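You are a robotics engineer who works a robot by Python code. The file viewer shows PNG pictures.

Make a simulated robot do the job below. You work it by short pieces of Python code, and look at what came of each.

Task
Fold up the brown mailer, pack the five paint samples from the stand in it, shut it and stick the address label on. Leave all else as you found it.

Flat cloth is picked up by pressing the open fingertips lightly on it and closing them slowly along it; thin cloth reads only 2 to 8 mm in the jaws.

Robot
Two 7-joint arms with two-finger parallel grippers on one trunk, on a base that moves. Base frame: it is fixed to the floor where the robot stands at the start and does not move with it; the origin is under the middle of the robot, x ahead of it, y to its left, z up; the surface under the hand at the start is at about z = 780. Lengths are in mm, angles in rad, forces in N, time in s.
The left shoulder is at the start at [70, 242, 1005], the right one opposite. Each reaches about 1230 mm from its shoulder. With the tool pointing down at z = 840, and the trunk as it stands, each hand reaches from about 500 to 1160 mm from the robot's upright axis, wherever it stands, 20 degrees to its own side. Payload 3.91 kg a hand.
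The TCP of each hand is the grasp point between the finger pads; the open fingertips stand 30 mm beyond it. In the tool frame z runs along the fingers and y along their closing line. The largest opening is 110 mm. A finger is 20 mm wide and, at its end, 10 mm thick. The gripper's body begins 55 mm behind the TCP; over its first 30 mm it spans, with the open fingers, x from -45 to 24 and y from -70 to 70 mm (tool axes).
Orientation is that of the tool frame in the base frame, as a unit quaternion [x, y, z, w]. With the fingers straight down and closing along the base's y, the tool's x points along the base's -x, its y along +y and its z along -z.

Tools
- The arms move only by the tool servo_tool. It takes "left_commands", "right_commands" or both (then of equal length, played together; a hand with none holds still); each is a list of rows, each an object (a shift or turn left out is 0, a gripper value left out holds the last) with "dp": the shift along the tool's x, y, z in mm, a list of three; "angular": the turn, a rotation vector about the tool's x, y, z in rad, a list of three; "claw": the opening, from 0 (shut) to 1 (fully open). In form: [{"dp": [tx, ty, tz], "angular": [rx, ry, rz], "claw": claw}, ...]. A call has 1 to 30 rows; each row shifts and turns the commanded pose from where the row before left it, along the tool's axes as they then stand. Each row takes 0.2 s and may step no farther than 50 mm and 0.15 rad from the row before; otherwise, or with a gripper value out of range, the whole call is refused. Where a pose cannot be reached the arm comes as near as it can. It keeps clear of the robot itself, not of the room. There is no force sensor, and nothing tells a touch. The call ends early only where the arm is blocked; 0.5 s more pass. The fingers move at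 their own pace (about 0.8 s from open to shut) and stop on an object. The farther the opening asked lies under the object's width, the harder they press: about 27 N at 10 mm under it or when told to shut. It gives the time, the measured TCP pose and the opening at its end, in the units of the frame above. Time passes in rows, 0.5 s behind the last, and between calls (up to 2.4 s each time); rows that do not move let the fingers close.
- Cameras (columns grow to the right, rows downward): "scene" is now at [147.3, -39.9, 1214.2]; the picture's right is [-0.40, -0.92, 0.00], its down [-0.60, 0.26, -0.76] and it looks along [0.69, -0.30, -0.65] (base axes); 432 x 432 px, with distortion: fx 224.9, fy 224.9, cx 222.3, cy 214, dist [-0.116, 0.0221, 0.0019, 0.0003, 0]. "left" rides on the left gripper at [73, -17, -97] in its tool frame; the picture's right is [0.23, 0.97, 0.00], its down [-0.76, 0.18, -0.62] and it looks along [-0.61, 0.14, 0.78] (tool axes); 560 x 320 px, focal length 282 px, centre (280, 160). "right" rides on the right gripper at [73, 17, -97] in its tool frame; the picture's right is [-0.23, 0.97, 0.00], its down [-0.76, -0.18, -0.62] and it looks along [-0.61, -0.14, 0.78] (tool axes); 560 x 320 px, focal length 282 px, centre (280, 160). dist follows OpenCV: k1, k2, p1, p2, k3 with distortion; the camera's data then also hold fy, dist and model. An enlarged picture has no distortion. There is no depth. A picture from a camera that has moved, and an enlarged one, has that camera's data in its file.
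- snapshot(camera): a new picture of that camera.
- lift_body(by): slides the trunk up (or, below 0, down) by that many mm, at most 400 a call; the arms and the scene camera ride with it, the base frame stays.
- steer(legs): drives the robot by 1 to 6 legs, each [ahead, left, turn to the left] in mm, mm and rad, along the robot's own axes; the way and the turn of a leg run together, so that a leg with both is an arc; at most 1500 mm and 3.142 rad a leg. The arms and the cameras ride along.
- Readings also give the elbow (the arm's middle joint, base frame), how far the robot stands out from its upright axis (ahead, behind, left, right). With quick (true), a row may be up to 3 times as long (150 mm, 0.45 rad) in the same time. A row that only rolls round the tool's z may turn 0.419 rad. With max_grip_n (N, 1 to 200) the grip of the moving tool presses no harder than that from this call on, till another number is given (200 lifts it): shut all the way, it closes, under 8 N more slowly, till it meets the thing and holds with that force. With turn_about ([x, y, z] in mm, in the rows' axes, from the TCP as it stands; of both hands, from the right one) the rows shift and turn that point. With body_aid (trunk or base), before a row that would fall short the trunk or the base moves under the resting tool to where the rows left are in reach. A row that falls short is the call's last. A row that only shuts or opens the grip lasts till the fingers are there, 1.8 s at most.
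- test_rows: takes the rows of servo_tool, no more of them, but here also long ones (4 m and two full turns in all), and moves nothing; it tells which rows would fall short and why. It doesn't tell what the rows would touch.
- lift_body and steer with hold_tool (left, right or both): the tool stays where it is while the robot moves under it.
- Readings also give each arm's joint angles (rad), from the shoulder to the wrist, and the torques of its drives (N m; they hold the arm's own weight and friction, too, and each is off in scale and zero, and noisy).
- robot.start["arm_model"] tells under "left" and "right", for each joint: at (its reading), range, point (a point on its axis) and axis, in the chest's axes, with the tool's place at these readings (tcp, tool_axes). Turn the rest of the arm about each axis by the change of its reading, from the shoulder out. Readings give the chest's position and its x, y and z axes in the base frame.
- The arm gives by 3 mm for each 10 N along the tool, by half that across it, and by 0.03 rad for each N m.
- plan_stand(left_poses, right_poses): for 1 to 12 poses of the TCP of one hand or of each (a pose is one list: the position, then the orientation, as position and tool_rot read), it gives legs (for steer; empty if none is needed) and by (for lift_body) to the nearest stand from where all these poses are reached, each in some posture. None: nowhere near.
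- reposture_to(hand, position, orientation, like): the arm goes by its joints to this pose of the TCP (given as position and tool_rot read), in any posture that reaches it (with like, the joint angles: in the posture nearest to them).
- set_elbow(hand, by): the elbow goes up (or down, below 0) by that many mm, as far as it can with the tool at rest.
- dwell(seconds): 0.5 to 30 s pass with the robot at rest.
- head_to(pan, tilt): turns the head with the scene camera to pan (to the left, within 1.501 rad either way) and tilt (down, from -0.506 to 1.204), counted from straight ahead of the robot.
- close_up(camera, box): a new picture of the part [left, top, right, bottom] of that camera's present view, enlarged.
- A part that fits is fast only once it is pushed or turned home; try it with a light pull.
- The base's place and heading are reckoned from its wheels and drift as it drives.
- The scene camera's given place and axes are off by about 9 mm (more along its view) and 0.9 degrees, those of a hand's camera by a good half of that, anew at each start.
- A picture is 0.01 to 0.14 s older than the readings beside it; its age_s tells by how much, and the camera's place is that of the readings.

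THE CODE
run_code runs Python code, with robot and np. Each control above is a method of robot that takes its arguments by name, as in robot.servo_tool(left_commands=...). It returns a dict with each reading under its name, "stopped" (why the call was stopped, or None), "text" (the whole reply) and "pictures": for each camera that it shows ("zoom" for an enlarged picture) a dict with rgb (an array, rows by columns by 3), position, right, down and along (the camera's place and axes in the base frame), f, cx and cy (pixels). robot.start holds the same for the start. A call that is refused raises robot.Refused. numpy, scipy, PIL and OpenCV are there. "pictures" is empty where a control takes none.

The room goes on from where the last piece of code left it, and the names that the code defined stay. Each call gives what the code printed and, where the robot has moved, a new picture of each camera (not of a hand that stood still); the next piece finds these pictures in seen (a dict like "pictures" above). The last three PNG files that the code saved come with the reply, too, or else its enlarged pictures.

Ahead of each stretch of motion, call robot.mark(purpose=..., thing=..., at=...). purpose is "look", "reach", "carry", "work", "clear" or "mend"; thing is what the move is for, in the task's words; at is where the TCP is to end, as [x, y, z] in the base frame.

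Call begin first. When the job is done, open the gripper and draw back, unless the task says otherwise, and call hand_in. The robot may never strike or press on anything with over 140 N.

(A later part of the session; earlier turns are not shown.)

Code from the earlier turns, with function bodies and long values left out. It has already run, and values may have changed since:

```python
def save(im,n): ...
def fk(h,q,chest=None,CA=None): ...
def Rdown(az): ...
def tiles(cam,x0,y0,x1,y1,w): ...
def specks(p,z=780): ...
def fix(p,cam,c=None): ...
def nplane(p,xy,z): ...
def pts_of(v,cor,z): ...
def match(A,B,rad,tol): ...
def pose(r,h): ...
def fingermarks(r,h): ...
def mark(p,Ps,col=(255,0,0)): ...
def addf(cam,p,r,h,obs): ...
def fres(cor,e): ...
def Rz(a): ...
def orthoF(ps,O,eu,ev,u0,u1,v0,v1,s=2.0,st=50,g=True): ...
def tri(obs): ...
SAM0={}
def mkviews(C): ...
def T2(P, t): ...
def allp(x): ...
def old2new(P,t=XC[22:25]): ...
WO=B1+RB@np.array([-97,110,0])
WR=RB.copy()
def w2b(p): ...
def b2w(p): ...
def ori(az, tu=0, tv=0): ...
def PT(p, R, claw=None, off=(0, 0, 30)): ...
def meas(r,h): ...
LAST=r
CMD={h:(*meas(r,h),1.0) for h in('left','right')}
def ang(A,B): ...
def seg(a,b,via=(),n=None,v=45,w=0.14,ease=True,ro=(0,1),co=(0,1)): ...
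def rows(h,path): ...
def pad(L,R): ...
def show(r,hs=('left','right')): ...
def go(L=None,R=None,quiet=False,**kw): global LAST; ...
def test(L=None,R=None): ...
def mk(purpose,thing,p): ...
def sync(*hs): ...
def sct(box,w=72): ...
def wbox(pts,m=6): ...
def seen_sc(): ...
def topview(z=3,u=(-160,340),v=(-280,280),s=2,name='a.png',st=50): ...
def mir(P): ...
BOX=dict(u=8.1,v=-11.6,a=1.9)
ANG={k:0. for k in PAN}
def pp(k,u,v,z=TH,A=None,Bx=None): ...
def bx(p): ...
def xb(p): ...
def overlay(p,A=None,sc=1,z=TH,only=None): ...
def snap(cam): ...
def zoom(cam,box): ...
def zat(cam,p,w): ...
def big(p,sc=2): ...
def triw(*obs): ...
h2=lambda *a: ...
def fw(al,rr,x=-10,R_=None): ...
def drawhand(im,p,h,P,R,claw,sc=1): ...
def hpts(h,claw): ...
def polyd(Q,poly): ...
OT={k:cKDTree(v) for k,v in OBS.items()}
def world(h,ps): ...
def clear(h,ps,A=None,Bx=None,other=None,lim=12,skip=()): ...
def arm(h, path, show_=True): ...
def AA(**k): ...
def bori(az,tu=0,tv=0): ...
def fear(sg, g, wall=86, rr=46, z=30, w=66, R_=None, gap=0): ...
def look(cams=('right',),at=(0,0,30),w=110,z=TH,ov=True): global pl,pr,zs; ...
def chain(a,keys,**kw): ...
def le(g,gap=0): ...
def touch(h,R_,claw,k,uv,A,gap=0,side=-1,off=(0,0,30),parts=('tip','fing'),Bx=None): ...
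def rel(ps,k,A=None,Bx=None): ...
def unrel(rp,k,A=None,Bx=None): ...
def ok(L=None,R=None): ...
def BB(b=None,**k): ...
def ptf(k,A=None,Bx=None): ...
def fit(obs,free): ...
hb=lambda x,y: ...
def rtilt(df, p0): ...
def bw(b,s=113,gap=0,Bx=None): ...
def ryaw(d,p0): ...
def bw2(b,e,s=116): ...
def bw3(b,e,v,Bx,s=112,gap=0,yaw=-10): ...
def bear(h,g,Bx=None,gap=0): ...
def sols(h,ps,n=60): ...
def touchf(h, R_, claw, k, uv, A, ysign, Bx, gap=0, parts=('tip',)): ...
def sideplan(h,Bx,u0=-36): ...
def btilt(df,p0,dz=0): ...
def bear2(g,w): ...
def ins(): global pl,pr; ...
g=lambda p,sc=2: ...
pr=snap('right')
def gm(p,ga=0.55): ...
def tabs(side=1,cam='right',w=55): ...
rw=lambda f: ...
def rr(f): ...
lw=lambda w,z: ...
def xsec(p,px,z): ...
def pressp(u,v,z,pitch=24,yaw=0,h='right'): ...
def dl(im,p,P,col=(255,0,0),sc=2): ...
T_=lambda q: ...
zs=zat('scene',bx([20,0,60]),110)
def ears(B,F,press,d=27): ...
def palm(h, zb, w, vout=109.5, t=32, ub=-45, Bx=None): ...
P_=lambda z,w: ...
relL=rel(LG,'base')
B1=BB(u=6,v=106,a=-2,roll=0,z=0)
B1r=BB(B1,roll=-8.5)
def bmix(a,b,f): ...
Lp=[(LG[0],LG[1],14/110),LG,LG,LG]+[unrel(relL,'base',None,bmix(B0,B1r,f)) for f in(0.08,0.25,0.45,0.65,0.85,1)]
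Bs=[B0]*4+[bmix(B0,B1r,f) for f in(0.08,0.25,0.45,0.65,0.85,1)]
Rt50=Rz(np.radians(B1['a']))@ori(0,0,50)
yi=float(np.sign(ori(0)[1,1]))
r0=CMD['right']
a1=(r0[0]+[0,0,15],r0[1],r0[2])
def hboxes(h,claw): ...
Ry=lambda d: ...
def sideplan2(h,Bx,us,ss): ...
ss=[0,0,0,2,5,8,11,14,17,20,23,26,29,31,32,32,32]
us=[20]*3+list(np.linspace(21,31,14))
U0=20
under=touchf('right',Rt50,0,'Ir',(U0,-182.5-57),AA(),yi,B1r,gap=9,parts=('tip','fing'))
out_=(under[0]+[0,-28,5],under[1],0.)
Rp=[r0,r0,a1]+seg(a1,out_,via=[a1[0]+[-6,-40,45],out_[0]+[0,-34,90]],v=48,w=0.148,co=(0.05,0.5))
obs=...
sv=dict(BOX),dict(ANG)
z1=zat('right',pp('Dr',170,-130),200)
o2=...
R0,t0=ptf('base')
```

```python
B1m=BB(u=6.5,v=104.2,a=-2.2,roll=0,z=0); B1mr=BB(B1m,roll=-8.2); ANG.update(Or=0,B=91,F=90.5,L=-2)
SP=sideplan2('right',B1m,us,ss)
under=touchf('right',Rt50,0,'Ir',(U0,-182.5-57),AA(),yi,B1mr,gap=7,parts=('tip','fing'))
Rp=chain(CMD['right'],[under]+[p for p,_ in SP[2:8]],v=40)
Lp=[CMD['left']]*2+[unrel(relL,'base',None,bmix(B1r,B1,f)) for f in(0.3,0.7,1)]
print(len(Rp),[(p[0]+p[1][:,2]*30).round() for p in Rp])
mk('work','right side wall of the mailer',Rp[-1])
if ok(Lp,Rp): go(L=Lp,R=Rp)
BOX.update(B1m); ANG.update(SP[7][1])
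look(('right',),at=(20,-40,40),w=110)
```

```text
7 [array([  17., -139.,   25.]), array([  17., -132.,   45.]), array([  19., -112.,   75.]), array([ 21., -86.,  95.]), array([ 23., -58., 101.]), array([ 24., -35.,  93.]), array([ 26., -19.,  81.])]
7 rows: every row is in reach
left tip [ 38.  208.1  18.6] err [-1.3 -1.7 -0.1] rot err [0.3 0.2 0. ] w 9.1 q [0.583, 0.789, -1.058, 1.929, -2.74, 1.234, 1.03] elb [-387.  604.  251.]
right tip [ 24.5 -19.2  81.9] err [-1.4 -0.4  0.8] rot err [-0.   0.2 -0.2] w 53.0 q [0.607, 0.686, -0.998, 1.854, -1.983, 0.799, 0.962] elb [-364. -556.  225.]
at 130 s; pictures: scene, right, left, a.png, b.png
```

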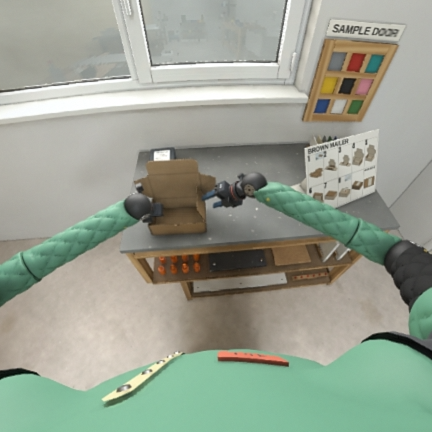

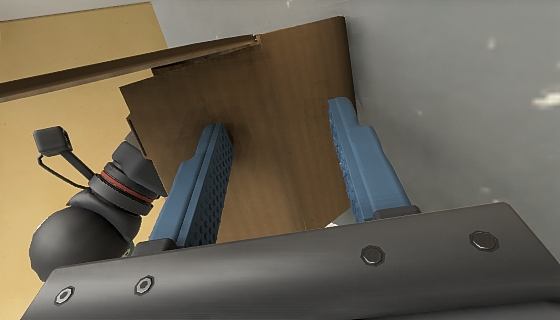

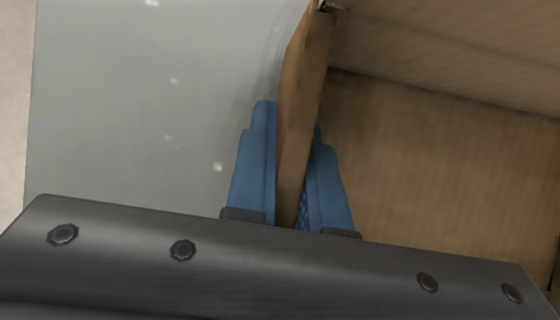

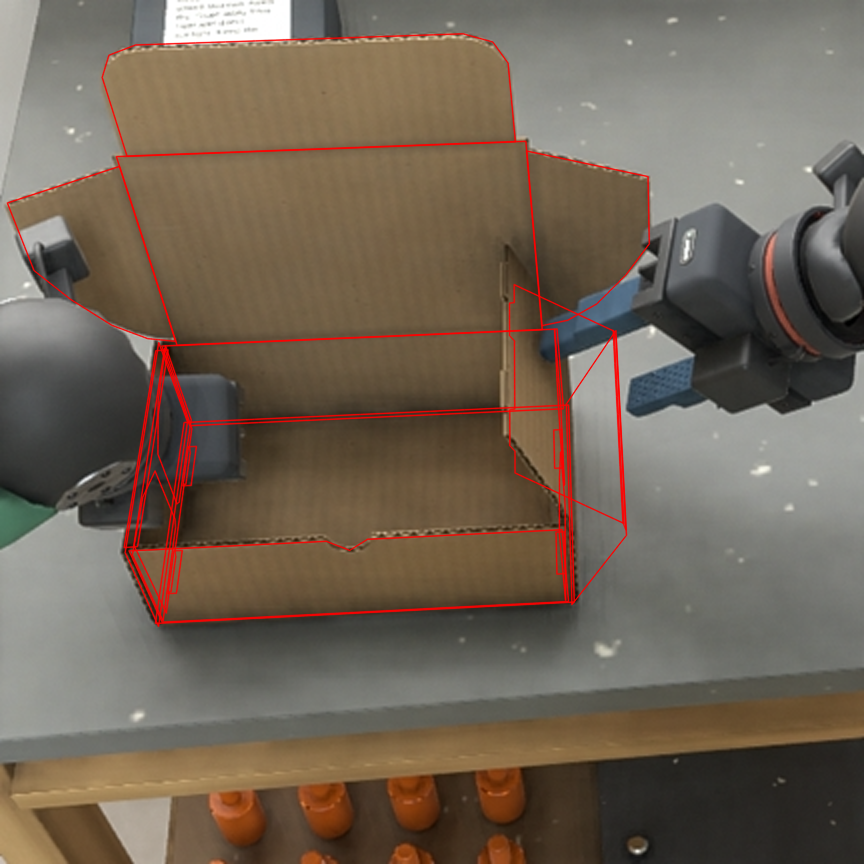

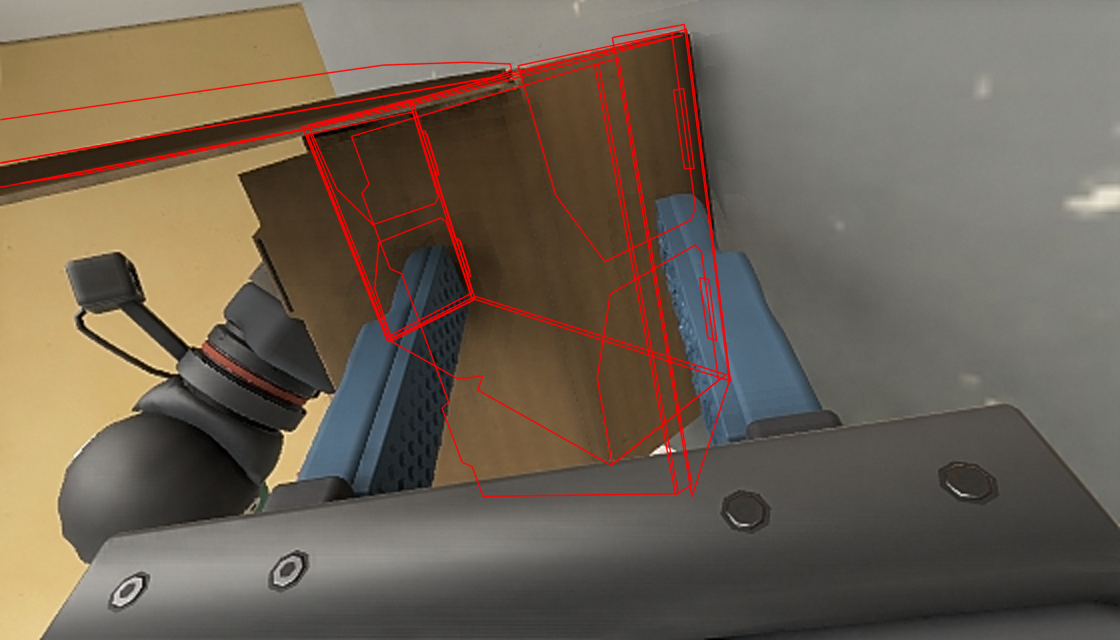

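```python
PR=lambda z,w,vo=None:palm('right',z,w,(104.75+w/2) if vo is None else vo,ub=-53)
ks=[p for p,_ in SP[8:17]]+[PR(75,13,110),PR(74,9.4),PR(72,9.4),PR(69.5,9.4),PR(67,9.4),PR(64.5,9.4)]
Rp=chain(CMD['right'],ks,v=40)+[ks[-1]]*4
print(len(Rp),[(xb(p[0]+p[1][:,2]*30)).round().tolist() for p in Rp])
mk('work','right side wall of the mailer (roll in, press tabs home)',Rp[-1])
if ok(None,Rp): go(R=Rp)
ANG.update(Or=90,Sr=88,Ir=92,Fer=90,Ber=90)
m=meas(LAST,'right'); print('block',xb(m[0]+m[1]@[-44,0,-61.5]))
look(('right','left'),at=(20,-40,40),w=110,ov=False)
z1=zat('left',bx([-20,-101,10]),90); save(big({'rgb':gm(z1)}),'c.png')
```

```text
19 [[25.0, -105.0, 78.0], [26.0, -92.0, 74.0], [26.0, -87.0, 64.0], [27.0, -86.0, 56.0], [28.0, -87.0, 48.0], [29.0, -90.0, 40.0], [29.0, -94.0, 32.0], [30.0, -98.0, 27.0], [31.0, -102.0, 23.0], [33.0, -104.0, 21.0], [33.0, -105.0, 20.0], [33.0, -105.0, 18.0], [33.0, -105.0, 15.0], [33.0, -105.0, 13.0], [33.0, -105.0, 10.0], [33.0, -105.0, 10.0], [33.0, -105.0, 10.0], [33.0, -105.0, 10.0], [33.0, -105.0, 10.0]]
19 rows: every row is in reach
left tip [ 39.  209.7  20.1] err [-0.3 -0.3  1.4] rot err [0.4 0.3 0.4] w 9.2 q [0.586, 0.782, -1.059, 1.916, -2.737, 1.241, 1.026] elb [-383.  602.  248.]
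right tip [34.   6.9 29.9] err [-1.6  7.7 19.4] rot err [ 1.7 -0.8  0.6] w 22.5 q [0.737, 0.476, -1.264, 1.834, -2.838, 1.417, 1.278] elb [-290. -457.  217.]
block [-55.23 -98.68  83.02]
at 134 s; pictures: scene, right, a.png, b.png, c.png
```

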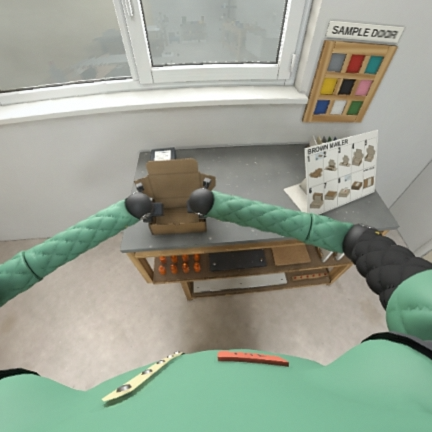

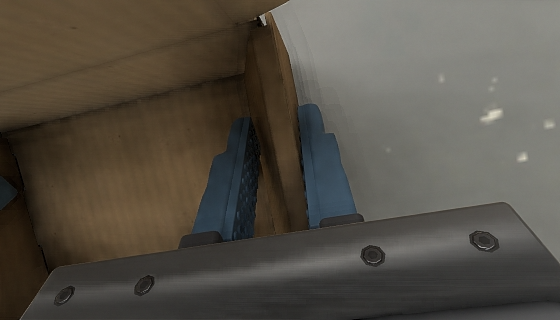

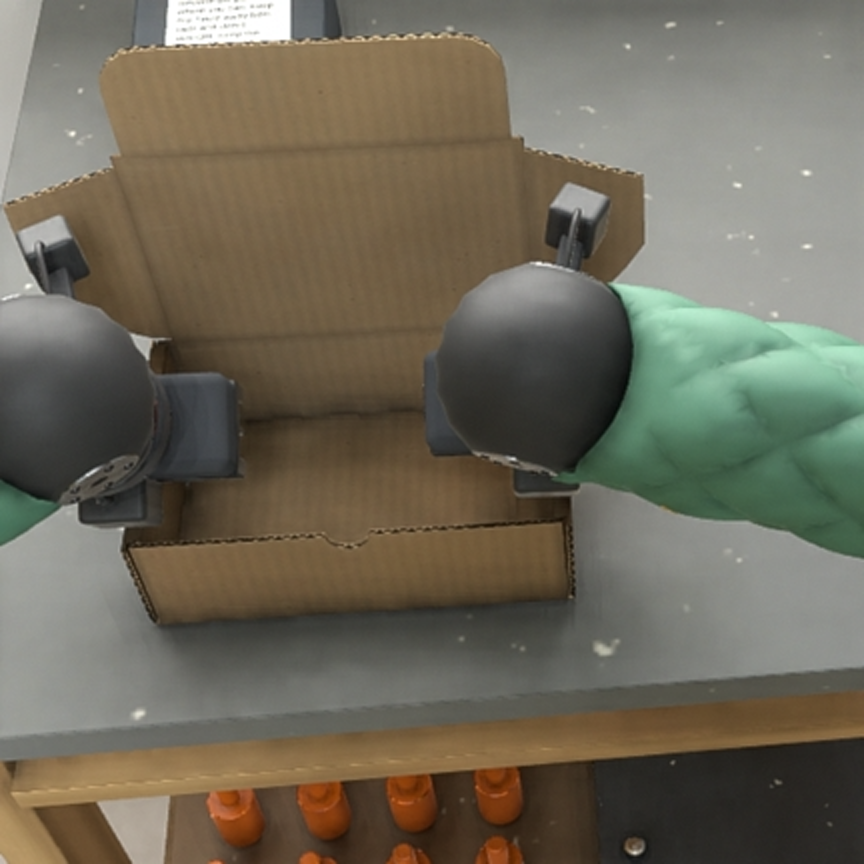

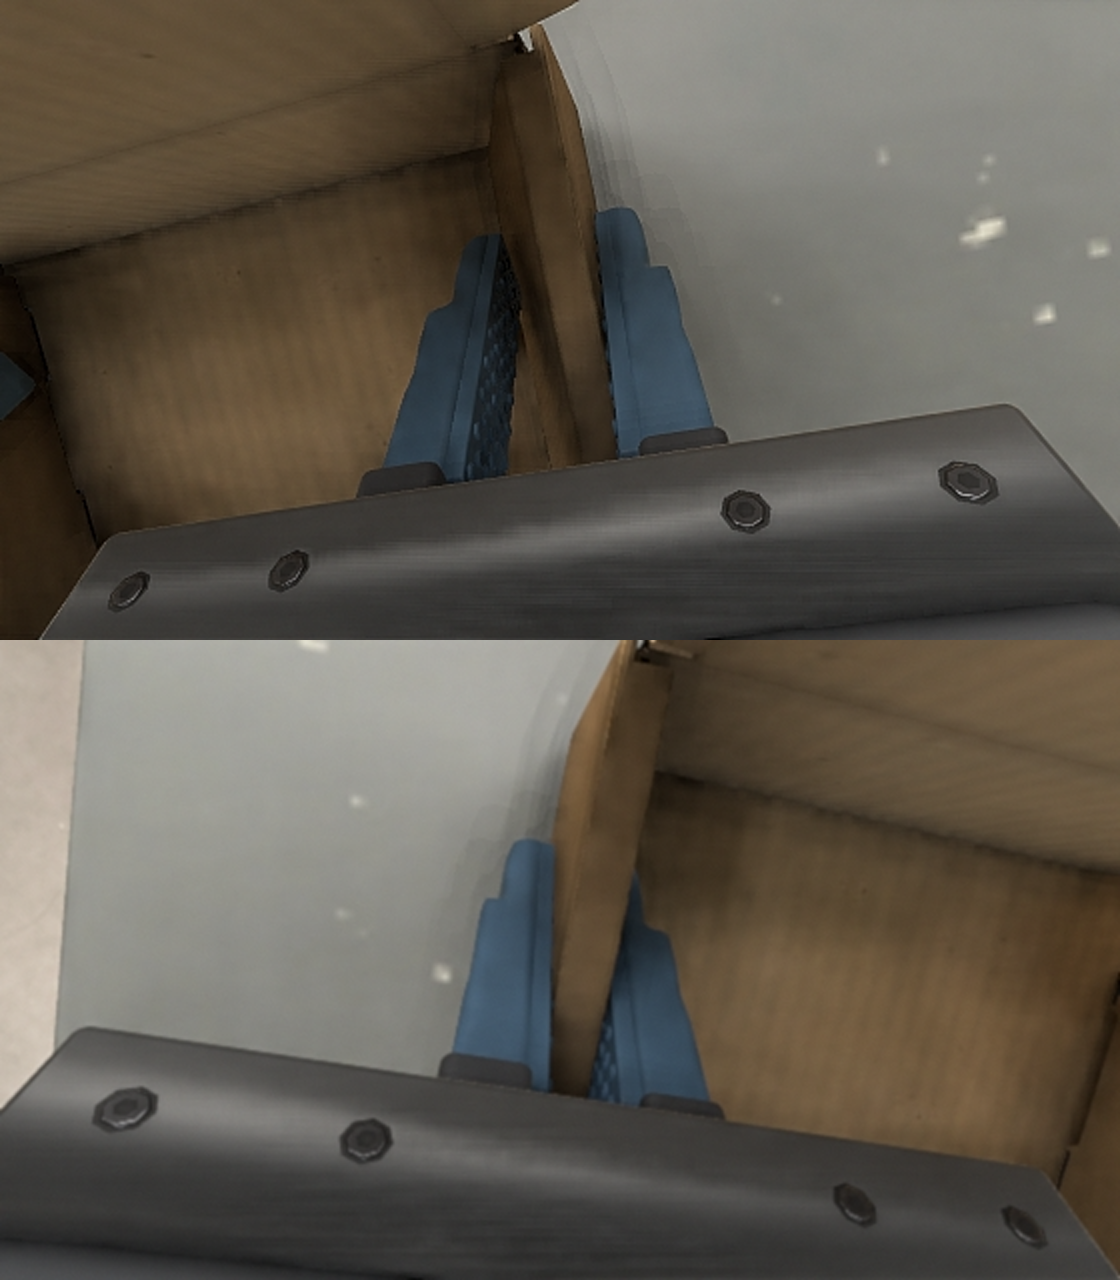

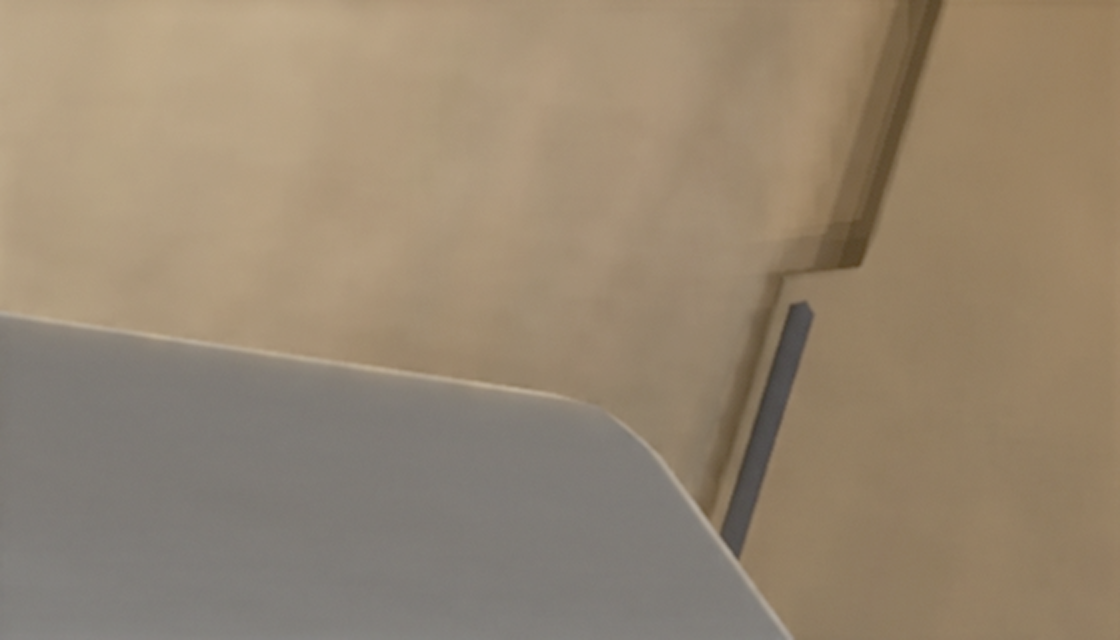

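```python
BOX['v']=105.0
Rp=[PR(75,18,110),PR(83,22,110),PR(85.5,21,110),PR(86.5,17,110),PR(87,13.5,110),PR(87,9.8,109.6),PR(87,9.8,109.6)]
mk('mend','right side wall of the mailer (free the wedged panel)',Rp[-1])
if ok(None,Rp): go(R=Rp)
m=meas(LAST,'right'); print('block',xb(m[0]+m[1]@[-44,0,-61.5]))
pr=snap('right'); save(big({'rgb':gm(pr,0.7)}),'b.png')
z1=zat('left',bx([-20,-101,10]),90); save(big({'rgb':gm(z1)}),'c.png')
```

```text
7 rows: every row is in reach
left tip [ 40.  208.3  20.4] err [ 0.7 -1.5  1.7] rot err [-0.   0.3  0.7] w 9.1 q [0.583, 0.787, -1.056, 1.929, -2.737, 1.237, 1.037] elb [-386.  605.  247.]
right tip [34.9  2.4 32.3] err [-0.4  3.  -0.5] rot err [ 0.3 -0.1  0.5] w 15.7 q [0.752, 0.48, -1.272, 1.845, -2.827, 1.447, 1.276] elb [-286. -457.  220.]
block [ -53.58 -102.46   86.46]
at 136 s; pictures: scene, right, b.png, c.png
```

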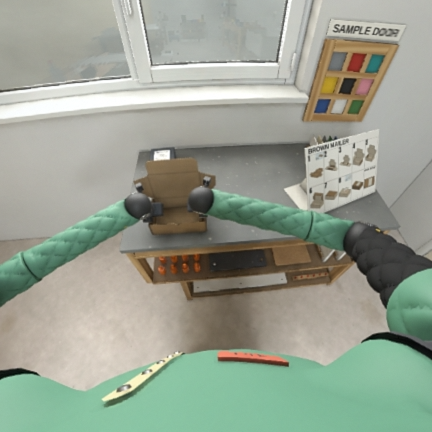

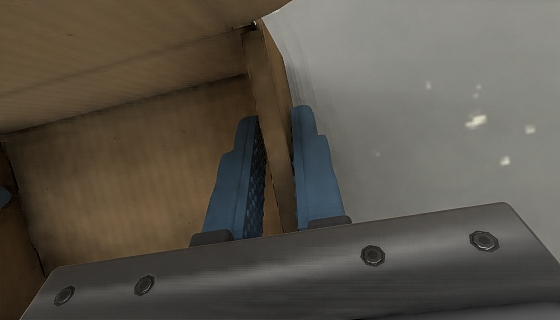

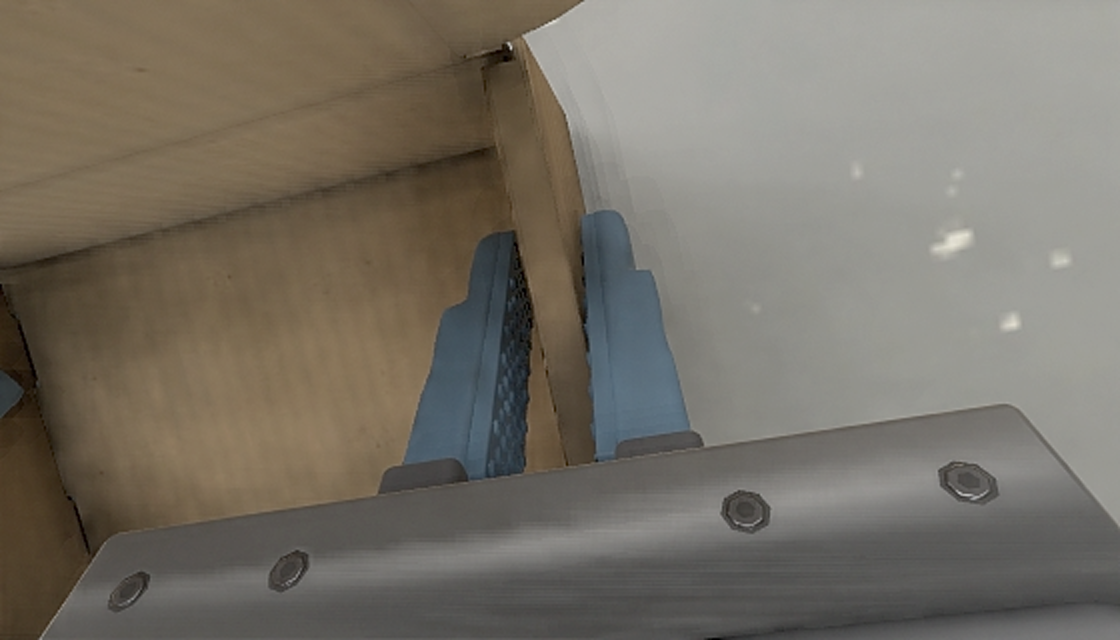

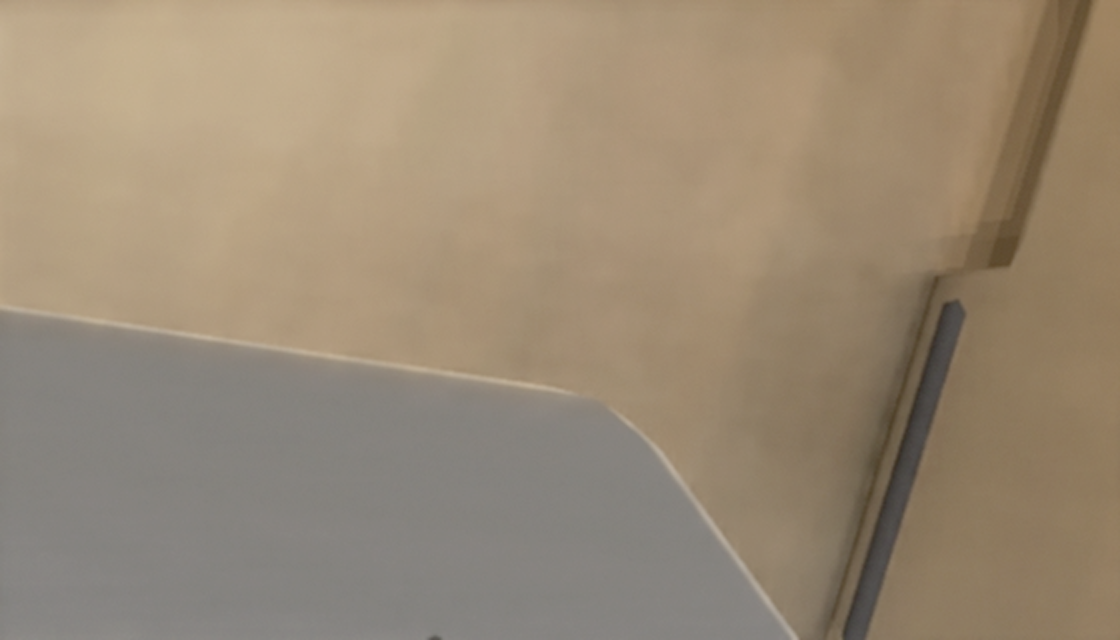

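```python
PI=lambda vi,w,z:palm('right',z,w,vi+w,ub=-53)
Rp=[PI(94,20,86.5),PI(95,20,86.7),PI(97.5,20,87.5),PI(99.7,20,88.3),PI(100.6,17,88.6),PI(100.6,13,88.6),PI(100.1,9.7,88.6),PI(100.1,9.7,88.6)]
mk('work','right side wall of the mailer (tabs over the slots)',Rp[-1])
if ok(None,Rp): go(R=Rp)
m=meas(LAST,'right'); print('block',xb(m[0]+m[1]@[-44,0,-61.5]))
pr=snap('right'); save(big({'rgb':gm(pr,0.7)}),'b.png')
z1=zat('left',bx([-20,-101,10]),70); save(big({'rgb':gm(z1)}),'c.png')
```

```text
8 rows: every row is in reach
left tip [ 39.3 208.   19.6] err [-0.  -1.6  0.9] rot err [-0.1  0.3  0.2] w 9.1 q [0.583, 0.789, -1.056, 1.93, -2.735, 1.232, 1.031] elb [-390.  607.  247.]
right tip [35.4  0.1 32.9] err [ 0.3  1.3 -1.4] rot err [-0.   0.3  0. ] w 14.1 q [0.752, 0.478, -1.269, 1.843, -2.824, 1.459, 1.276] elb [-284. -454.  218.]
block [ -52.61 -103.69   87.56]
at 138 s; pictures: scene, b.png, c.png
```

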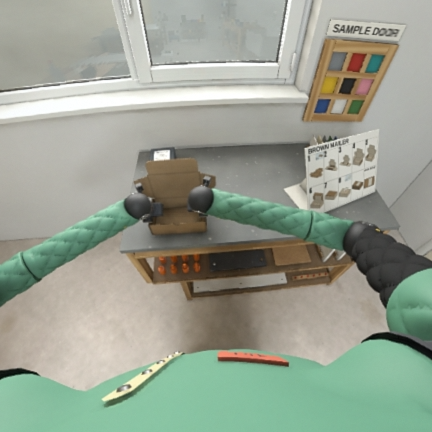

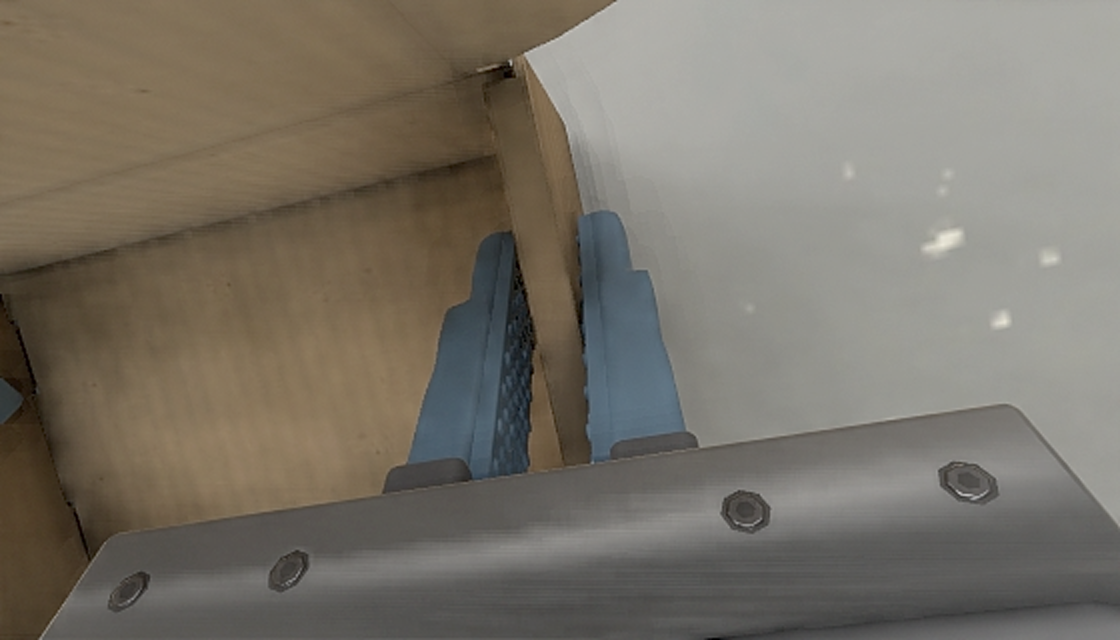

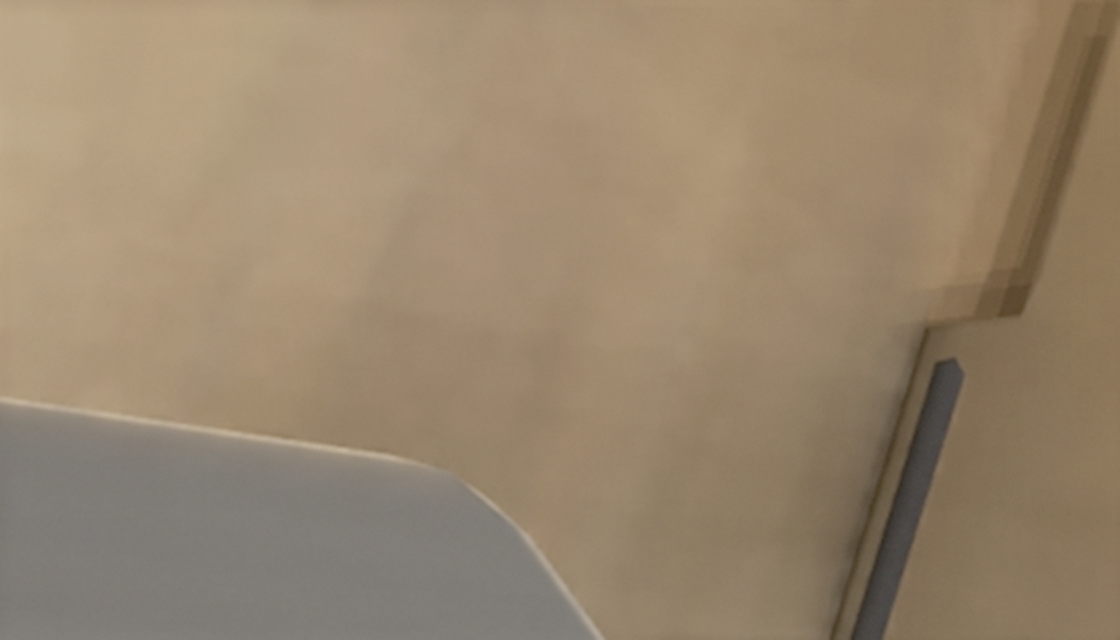

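```python
print('tab corner',xsec(z1,h2(925,328),3.2),'panel corner',xsec(z1,h2(1020,315),6.2))
z2=zat('right',bx([50,-104,66]),130); z3=zat('right',bx([0,-104,70]),130)
save(np.vstack([big({'rgb':gm(z2,0.6)}),big({'rgb':gm(z3,0.6)})]),'a.png')
z4=zat('scene',bx([-63,-104,60]),14); save(big({'rgb':gm(z4,0.7)}),'b.png')
z5=zat('right',bx([0,101,3]),130); save(big({'rgb':gm(z5,0.5)}),'c.png')
```

```text
tab corner [-24.48 -95.75   3.2 ] panel corner [-22.38 -96.02   6.2 ]
at 138 s; pictures: a.png, b.png, c.png
```

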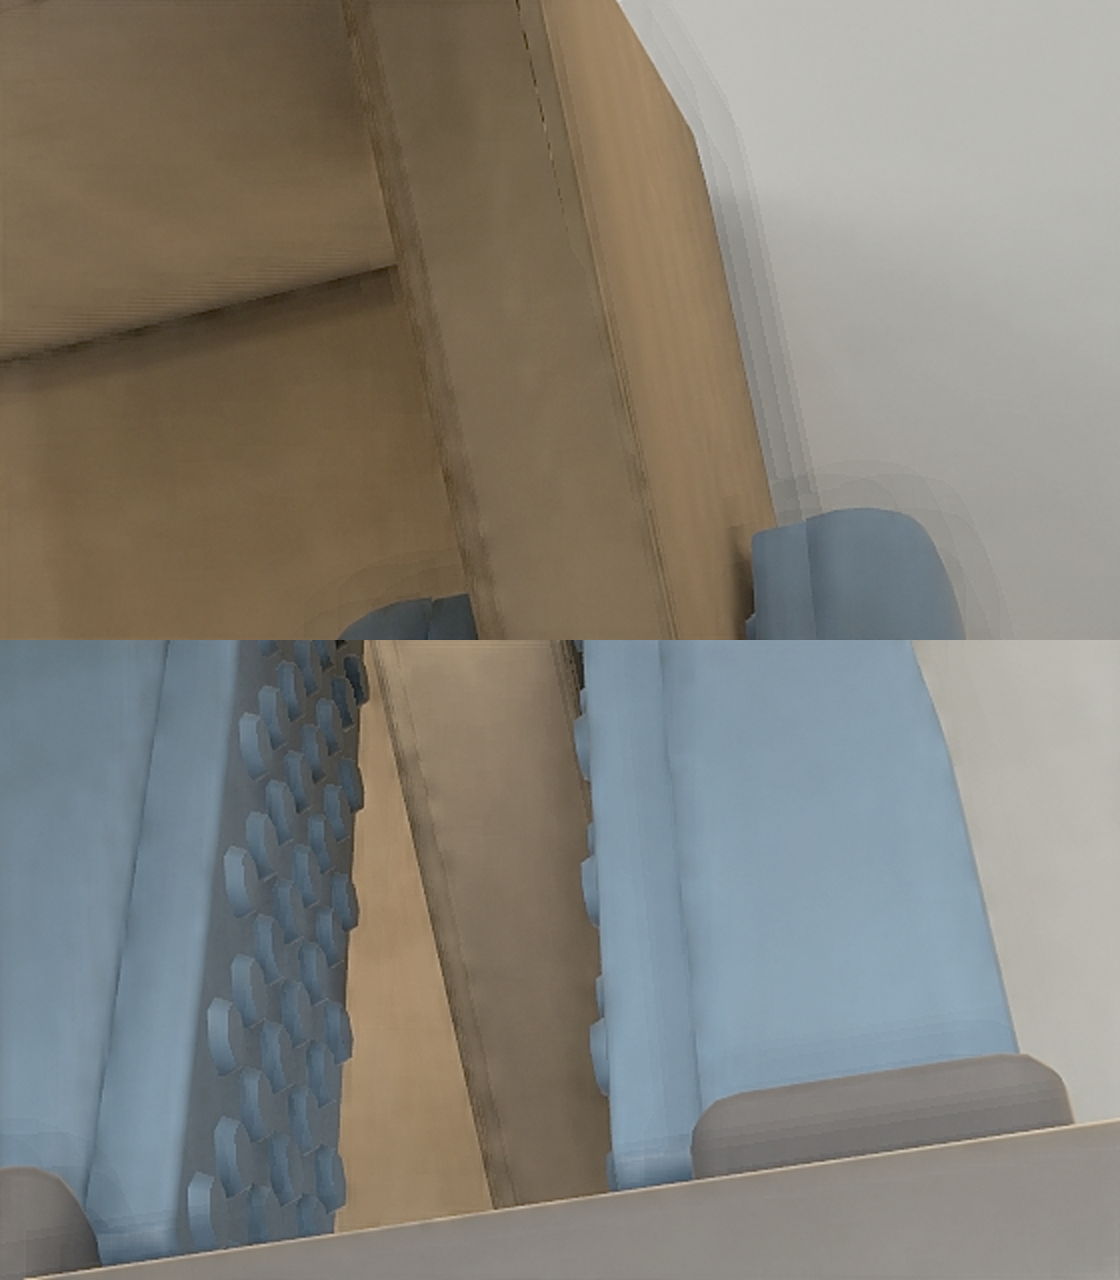

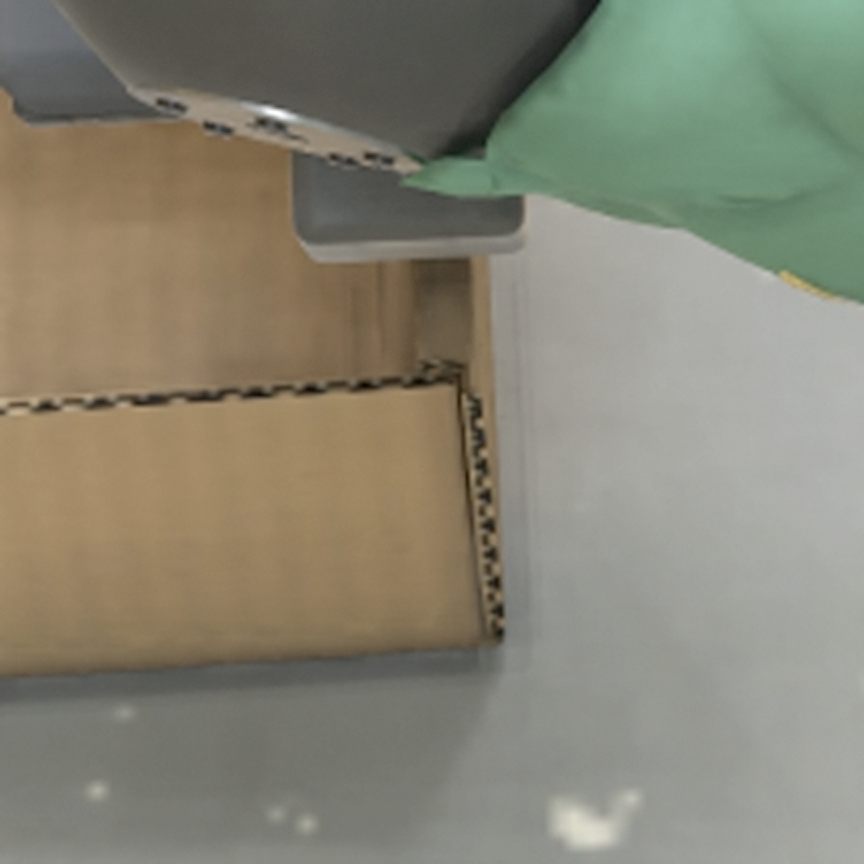

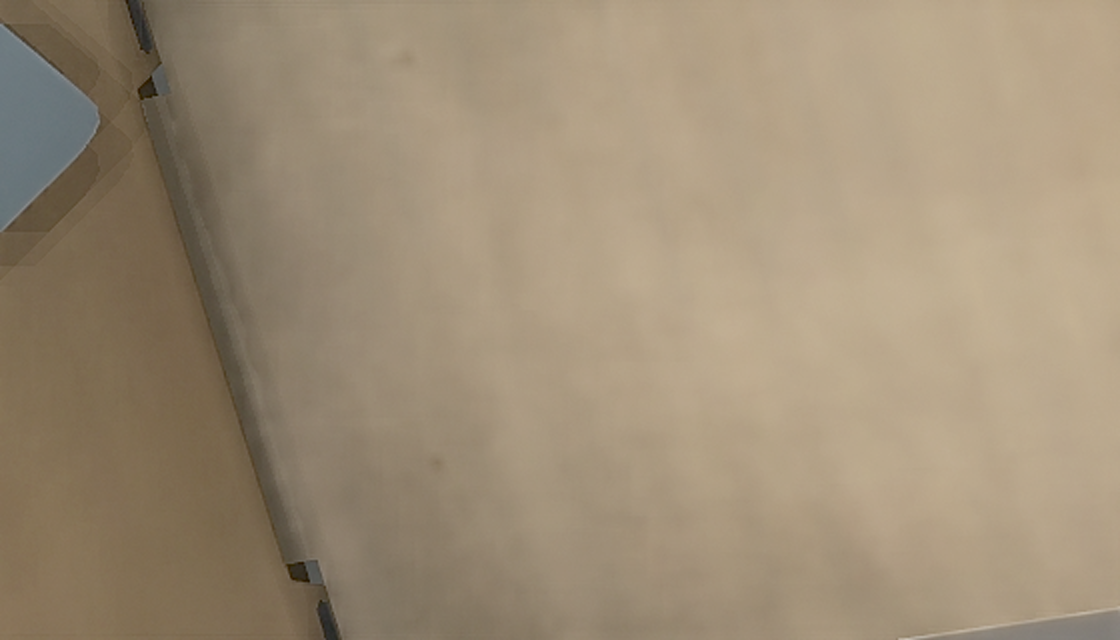

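```python
BOX['v']=103.9
PC=lambda c,w,z:palm('right',z,w,c+w/2,ub=-53)
Rp=[PC(103,21,87.5),PC(102.5,21,83),PC(102.5,21,78),PC(102.5,21,76),PC(103,14,76),PC(104.5,5,76.5),PC(104.7,3,76.7),PC(104.7,3,76.7)]
mk('work','right side wall of the mailer (tabs over the slots)',Rp[-1])
if ok(None,Rp): go(R=Rp)
m=meas(LAST,'right'); print('block',xb(m[0]+m[1]@[-44,0,-61.5]))
pr=snap('right'); save(big({'rgb':gm(pr,0.7)}),'b.png')
z1=zat('left',bx([-20,-101,10]),70); save(big({'rgb':gm(z1)}),'c.png')
```

```text
8 rows: every row is in reach
left tip [ 39.4 209.1  18.6] err [ 0.1 -0.6 -0.1] rot err [0.1 0.3 0.1] w 9.1 q [0.585, 0.789, -1.058, 1.929, -2.737, 1.234, 1.028] elb [-386.  609.  249.]
right tip [35.2 -0.7 21.7] err [ 0.   1.4 -0.7] rot err [-0.3  0.1  0.1] w 9.1 q [0.744, 0.476, -1.276, 1.829, -2.836, 1.447, 1.276] elb [-288. -456.  218.]
block [ -52.97 -103.3    76.19]
at 141 s; pictures: scene, right, b.png, c.png
```

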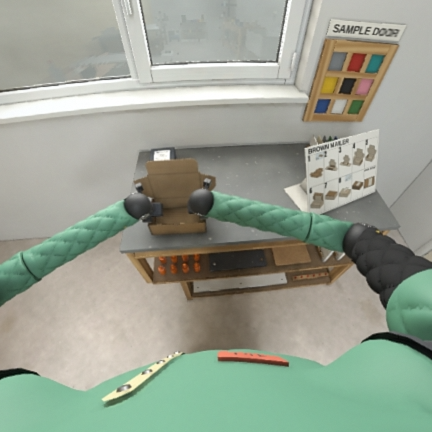

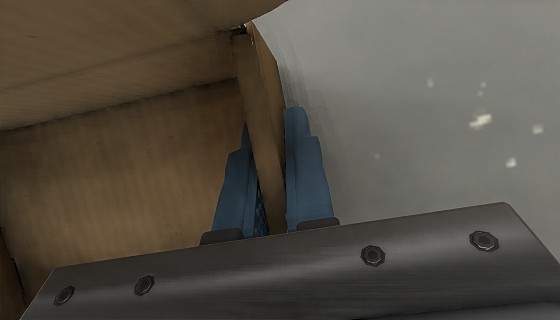

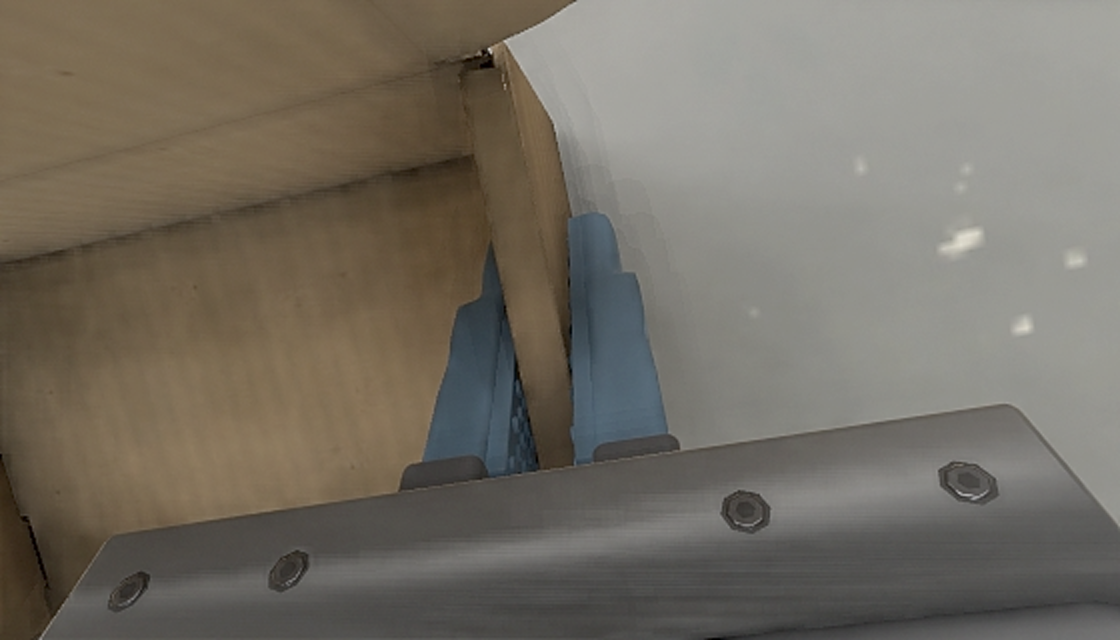

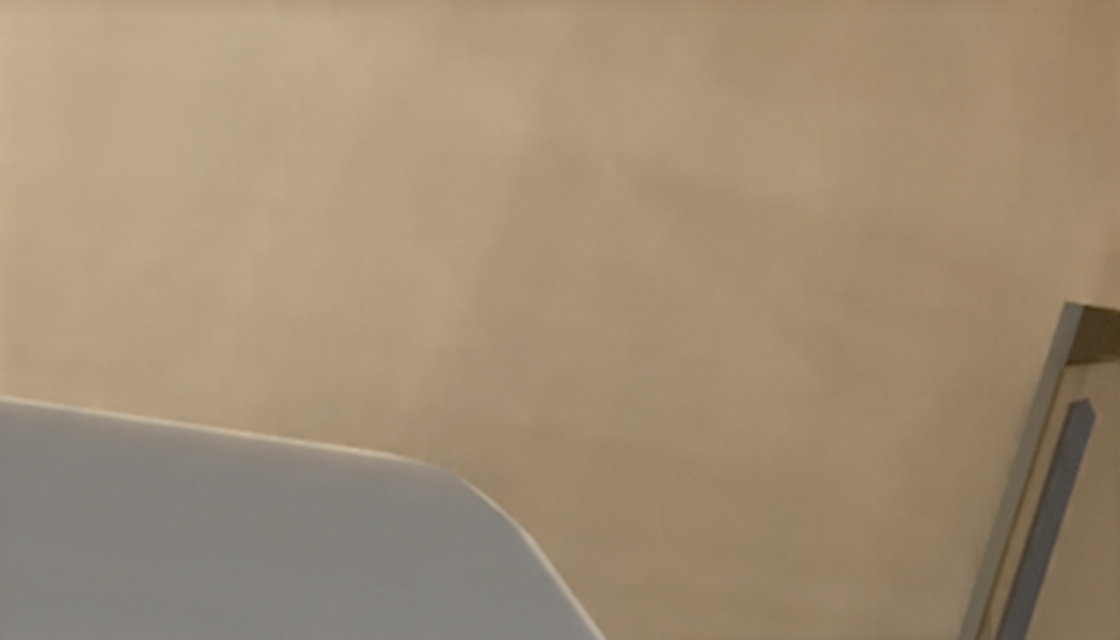

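```python
Rp=[PC(104.3,3,z) for z in(73,70,67,64.5,64.5)]+[PC(104.3,9.6,64.5)]*5+[PC(104.3,18,64.5)]*2+[PC(104.3,18,z) for z in(69,74,78)]
mk('work','right side wall of the mailer (press tabs home)',Rp[-1])
if ok(None,Rp): go(R=Rp)
m=meas(LAST,'right'); print('block',xb(m[0]+m[1]@[-44,0,-61.5]))
pr=snap('right'); save(big({'rgb':gm(pr,0.7)}),'b.png')
z1=zat('left',bx([-20,-101,10]),70); save(big({'rgb':gm(z1)}),'c.png')
z4=zat('scene',bx([-63,-104,60]),14); save(big({'rgb':gm(z4,0.7)}),'a.png')
```

```text
15 rows: every row is in reach
left tip [ 39.5 208.6  18.7] err [ 0.2 -1.1  0. ] rot err [0.  0.3 0.1] w 9.1 q [0.585, 0.789, -1.058, 1.93, -2.735, 1.234, 1.028] elb [-386.  609.  249.]
right tip [34.6 -0.7 23. ] err [-0.7  1.  -0.8] rot err [-0.3 -0.   0.1] w 18.0 q [0.742, 0.478, -1.272, 1.834, -2.84, 1.449, 1.274] elb [-288. -455.  214.]
block [ -53.76 -103.24   77.22]
at 145 s; pictures: scene, right, b.png, c.png, a.png
```

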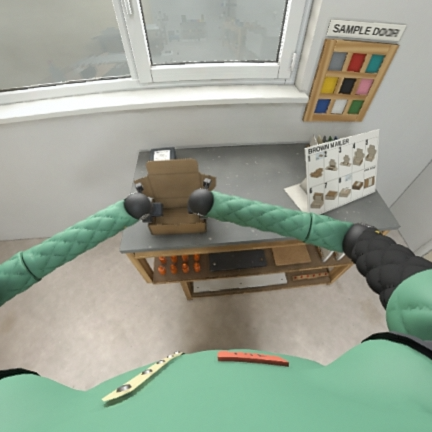

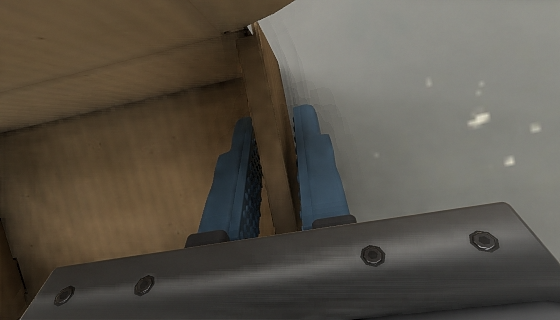

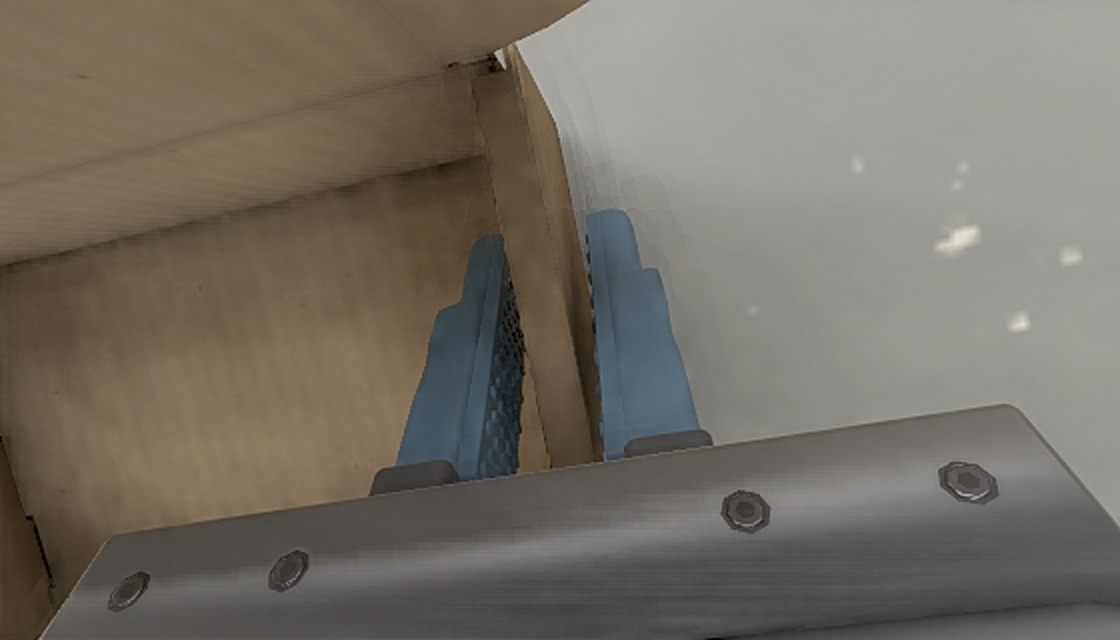

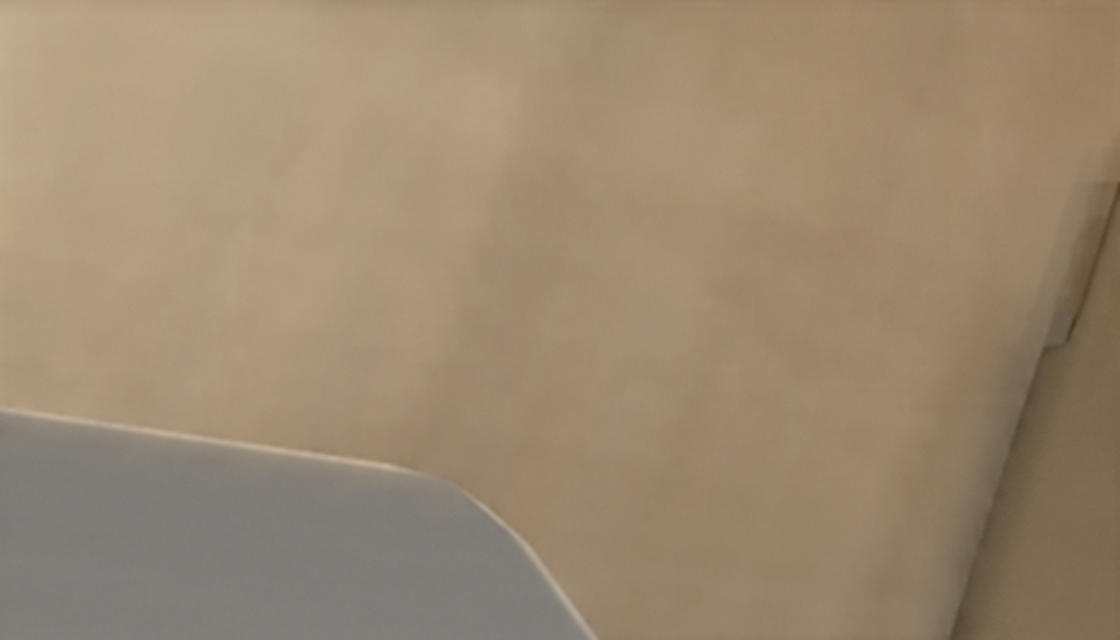

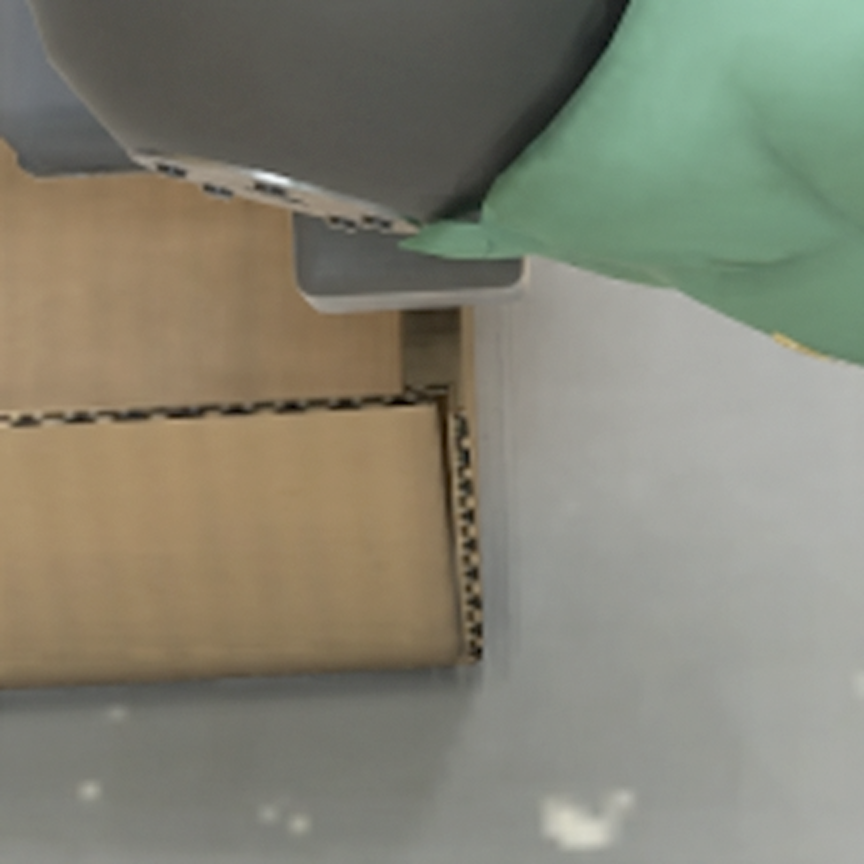

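```python
print(SAM0)
print({k:(T.data.min(0).round(),T.data.max(0).round()) for k,T in OT.items()})
print(LAST['text'][-1500:])
print(WO,WR)
```

```text
{'white near': array([ 743.01, -870.88,  864.52]), 'white far': array([ 847.21, -901.34,  865.41]), 'cream near': array([ 733.59, -901.57,  865.33]), 'cream far': array([ 837.67, -930.68,  866.31]), 'grey near': array([ 724.39, -931.53,  866.26]), 'grey far': array([ 829.2 , -960.92,  866.23]), 'green near': array([ 715.28, -961.01,  867.33]), 'green far': array([ 820.59, -992.33,  865.96]), 'blue near': array([ 706.17, -990.43,  868.38]), 'blue far': array([  811.95, -1023.82,   865.68]), 'white bot near': array([ 741.25, -867.68,  796.35])}
{'card': (array([ -37., -843.,    0.]), array([ 270., -379.,  263.])), 'disp': (array([275., 126.,   0.]), array([425., 246.,  75.]))}
t: 145.1
left_position: [558.0, -15.8, 824.2]
left_tool_rot: [0.957, -0.095, 0.272, 0.027]
left_width: 9.1
left_joint angles: [0.585, 0.789, -1.058, 1.93, -2.735, 1.234, 1.028]
left_joint torques: [31.01, 14.96, 12.61, 9.72, -0.41, -0.78, -0.01]
left_elbow: [219.4, 446.0, 1029.4]
right_position: [518.8, -221.2, 828.4]
right_tool_rot: [0.956, -0.096, 0.274, 0.03]
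right_width: 18.0
right_joint angles: [0.742, 0.478, -1.272, 1.834, -2.84, 1.449, 1.274]
right_joint torques: [33.44, 2.77, 15.28, 10.54, -0.74, -0.39, 0.25]
right_elbow: [141.9, -619.5, 993.8]
right joints allow a turn about the tool's z of: [1.745, -5.236]
trunk travel left (down, up): [-800.0, 140.0]
robot x, y, heading: [-188.8, -97.8, -0.172]
stands out: [748.0, 270.0, 700.0, 543.0]
chest position: [-178.6, -98.6, 1353.2]
chest axes: [[0.9855, -0.1694, -0.0081], [0.1694, 0.9855, -0.0015], [0.0083, 0.0001, 1.0]]
head pan, tilt: [-0.101, 0.901]
[ 500.37 -218.21  780.  ] [[ 0.99  0.16  0.  ]
 [-0.16  0.99 -0.  ]
 [-0.    0.    1.  ]]
at 145 s; pictures: none, as the robot has not moved
```

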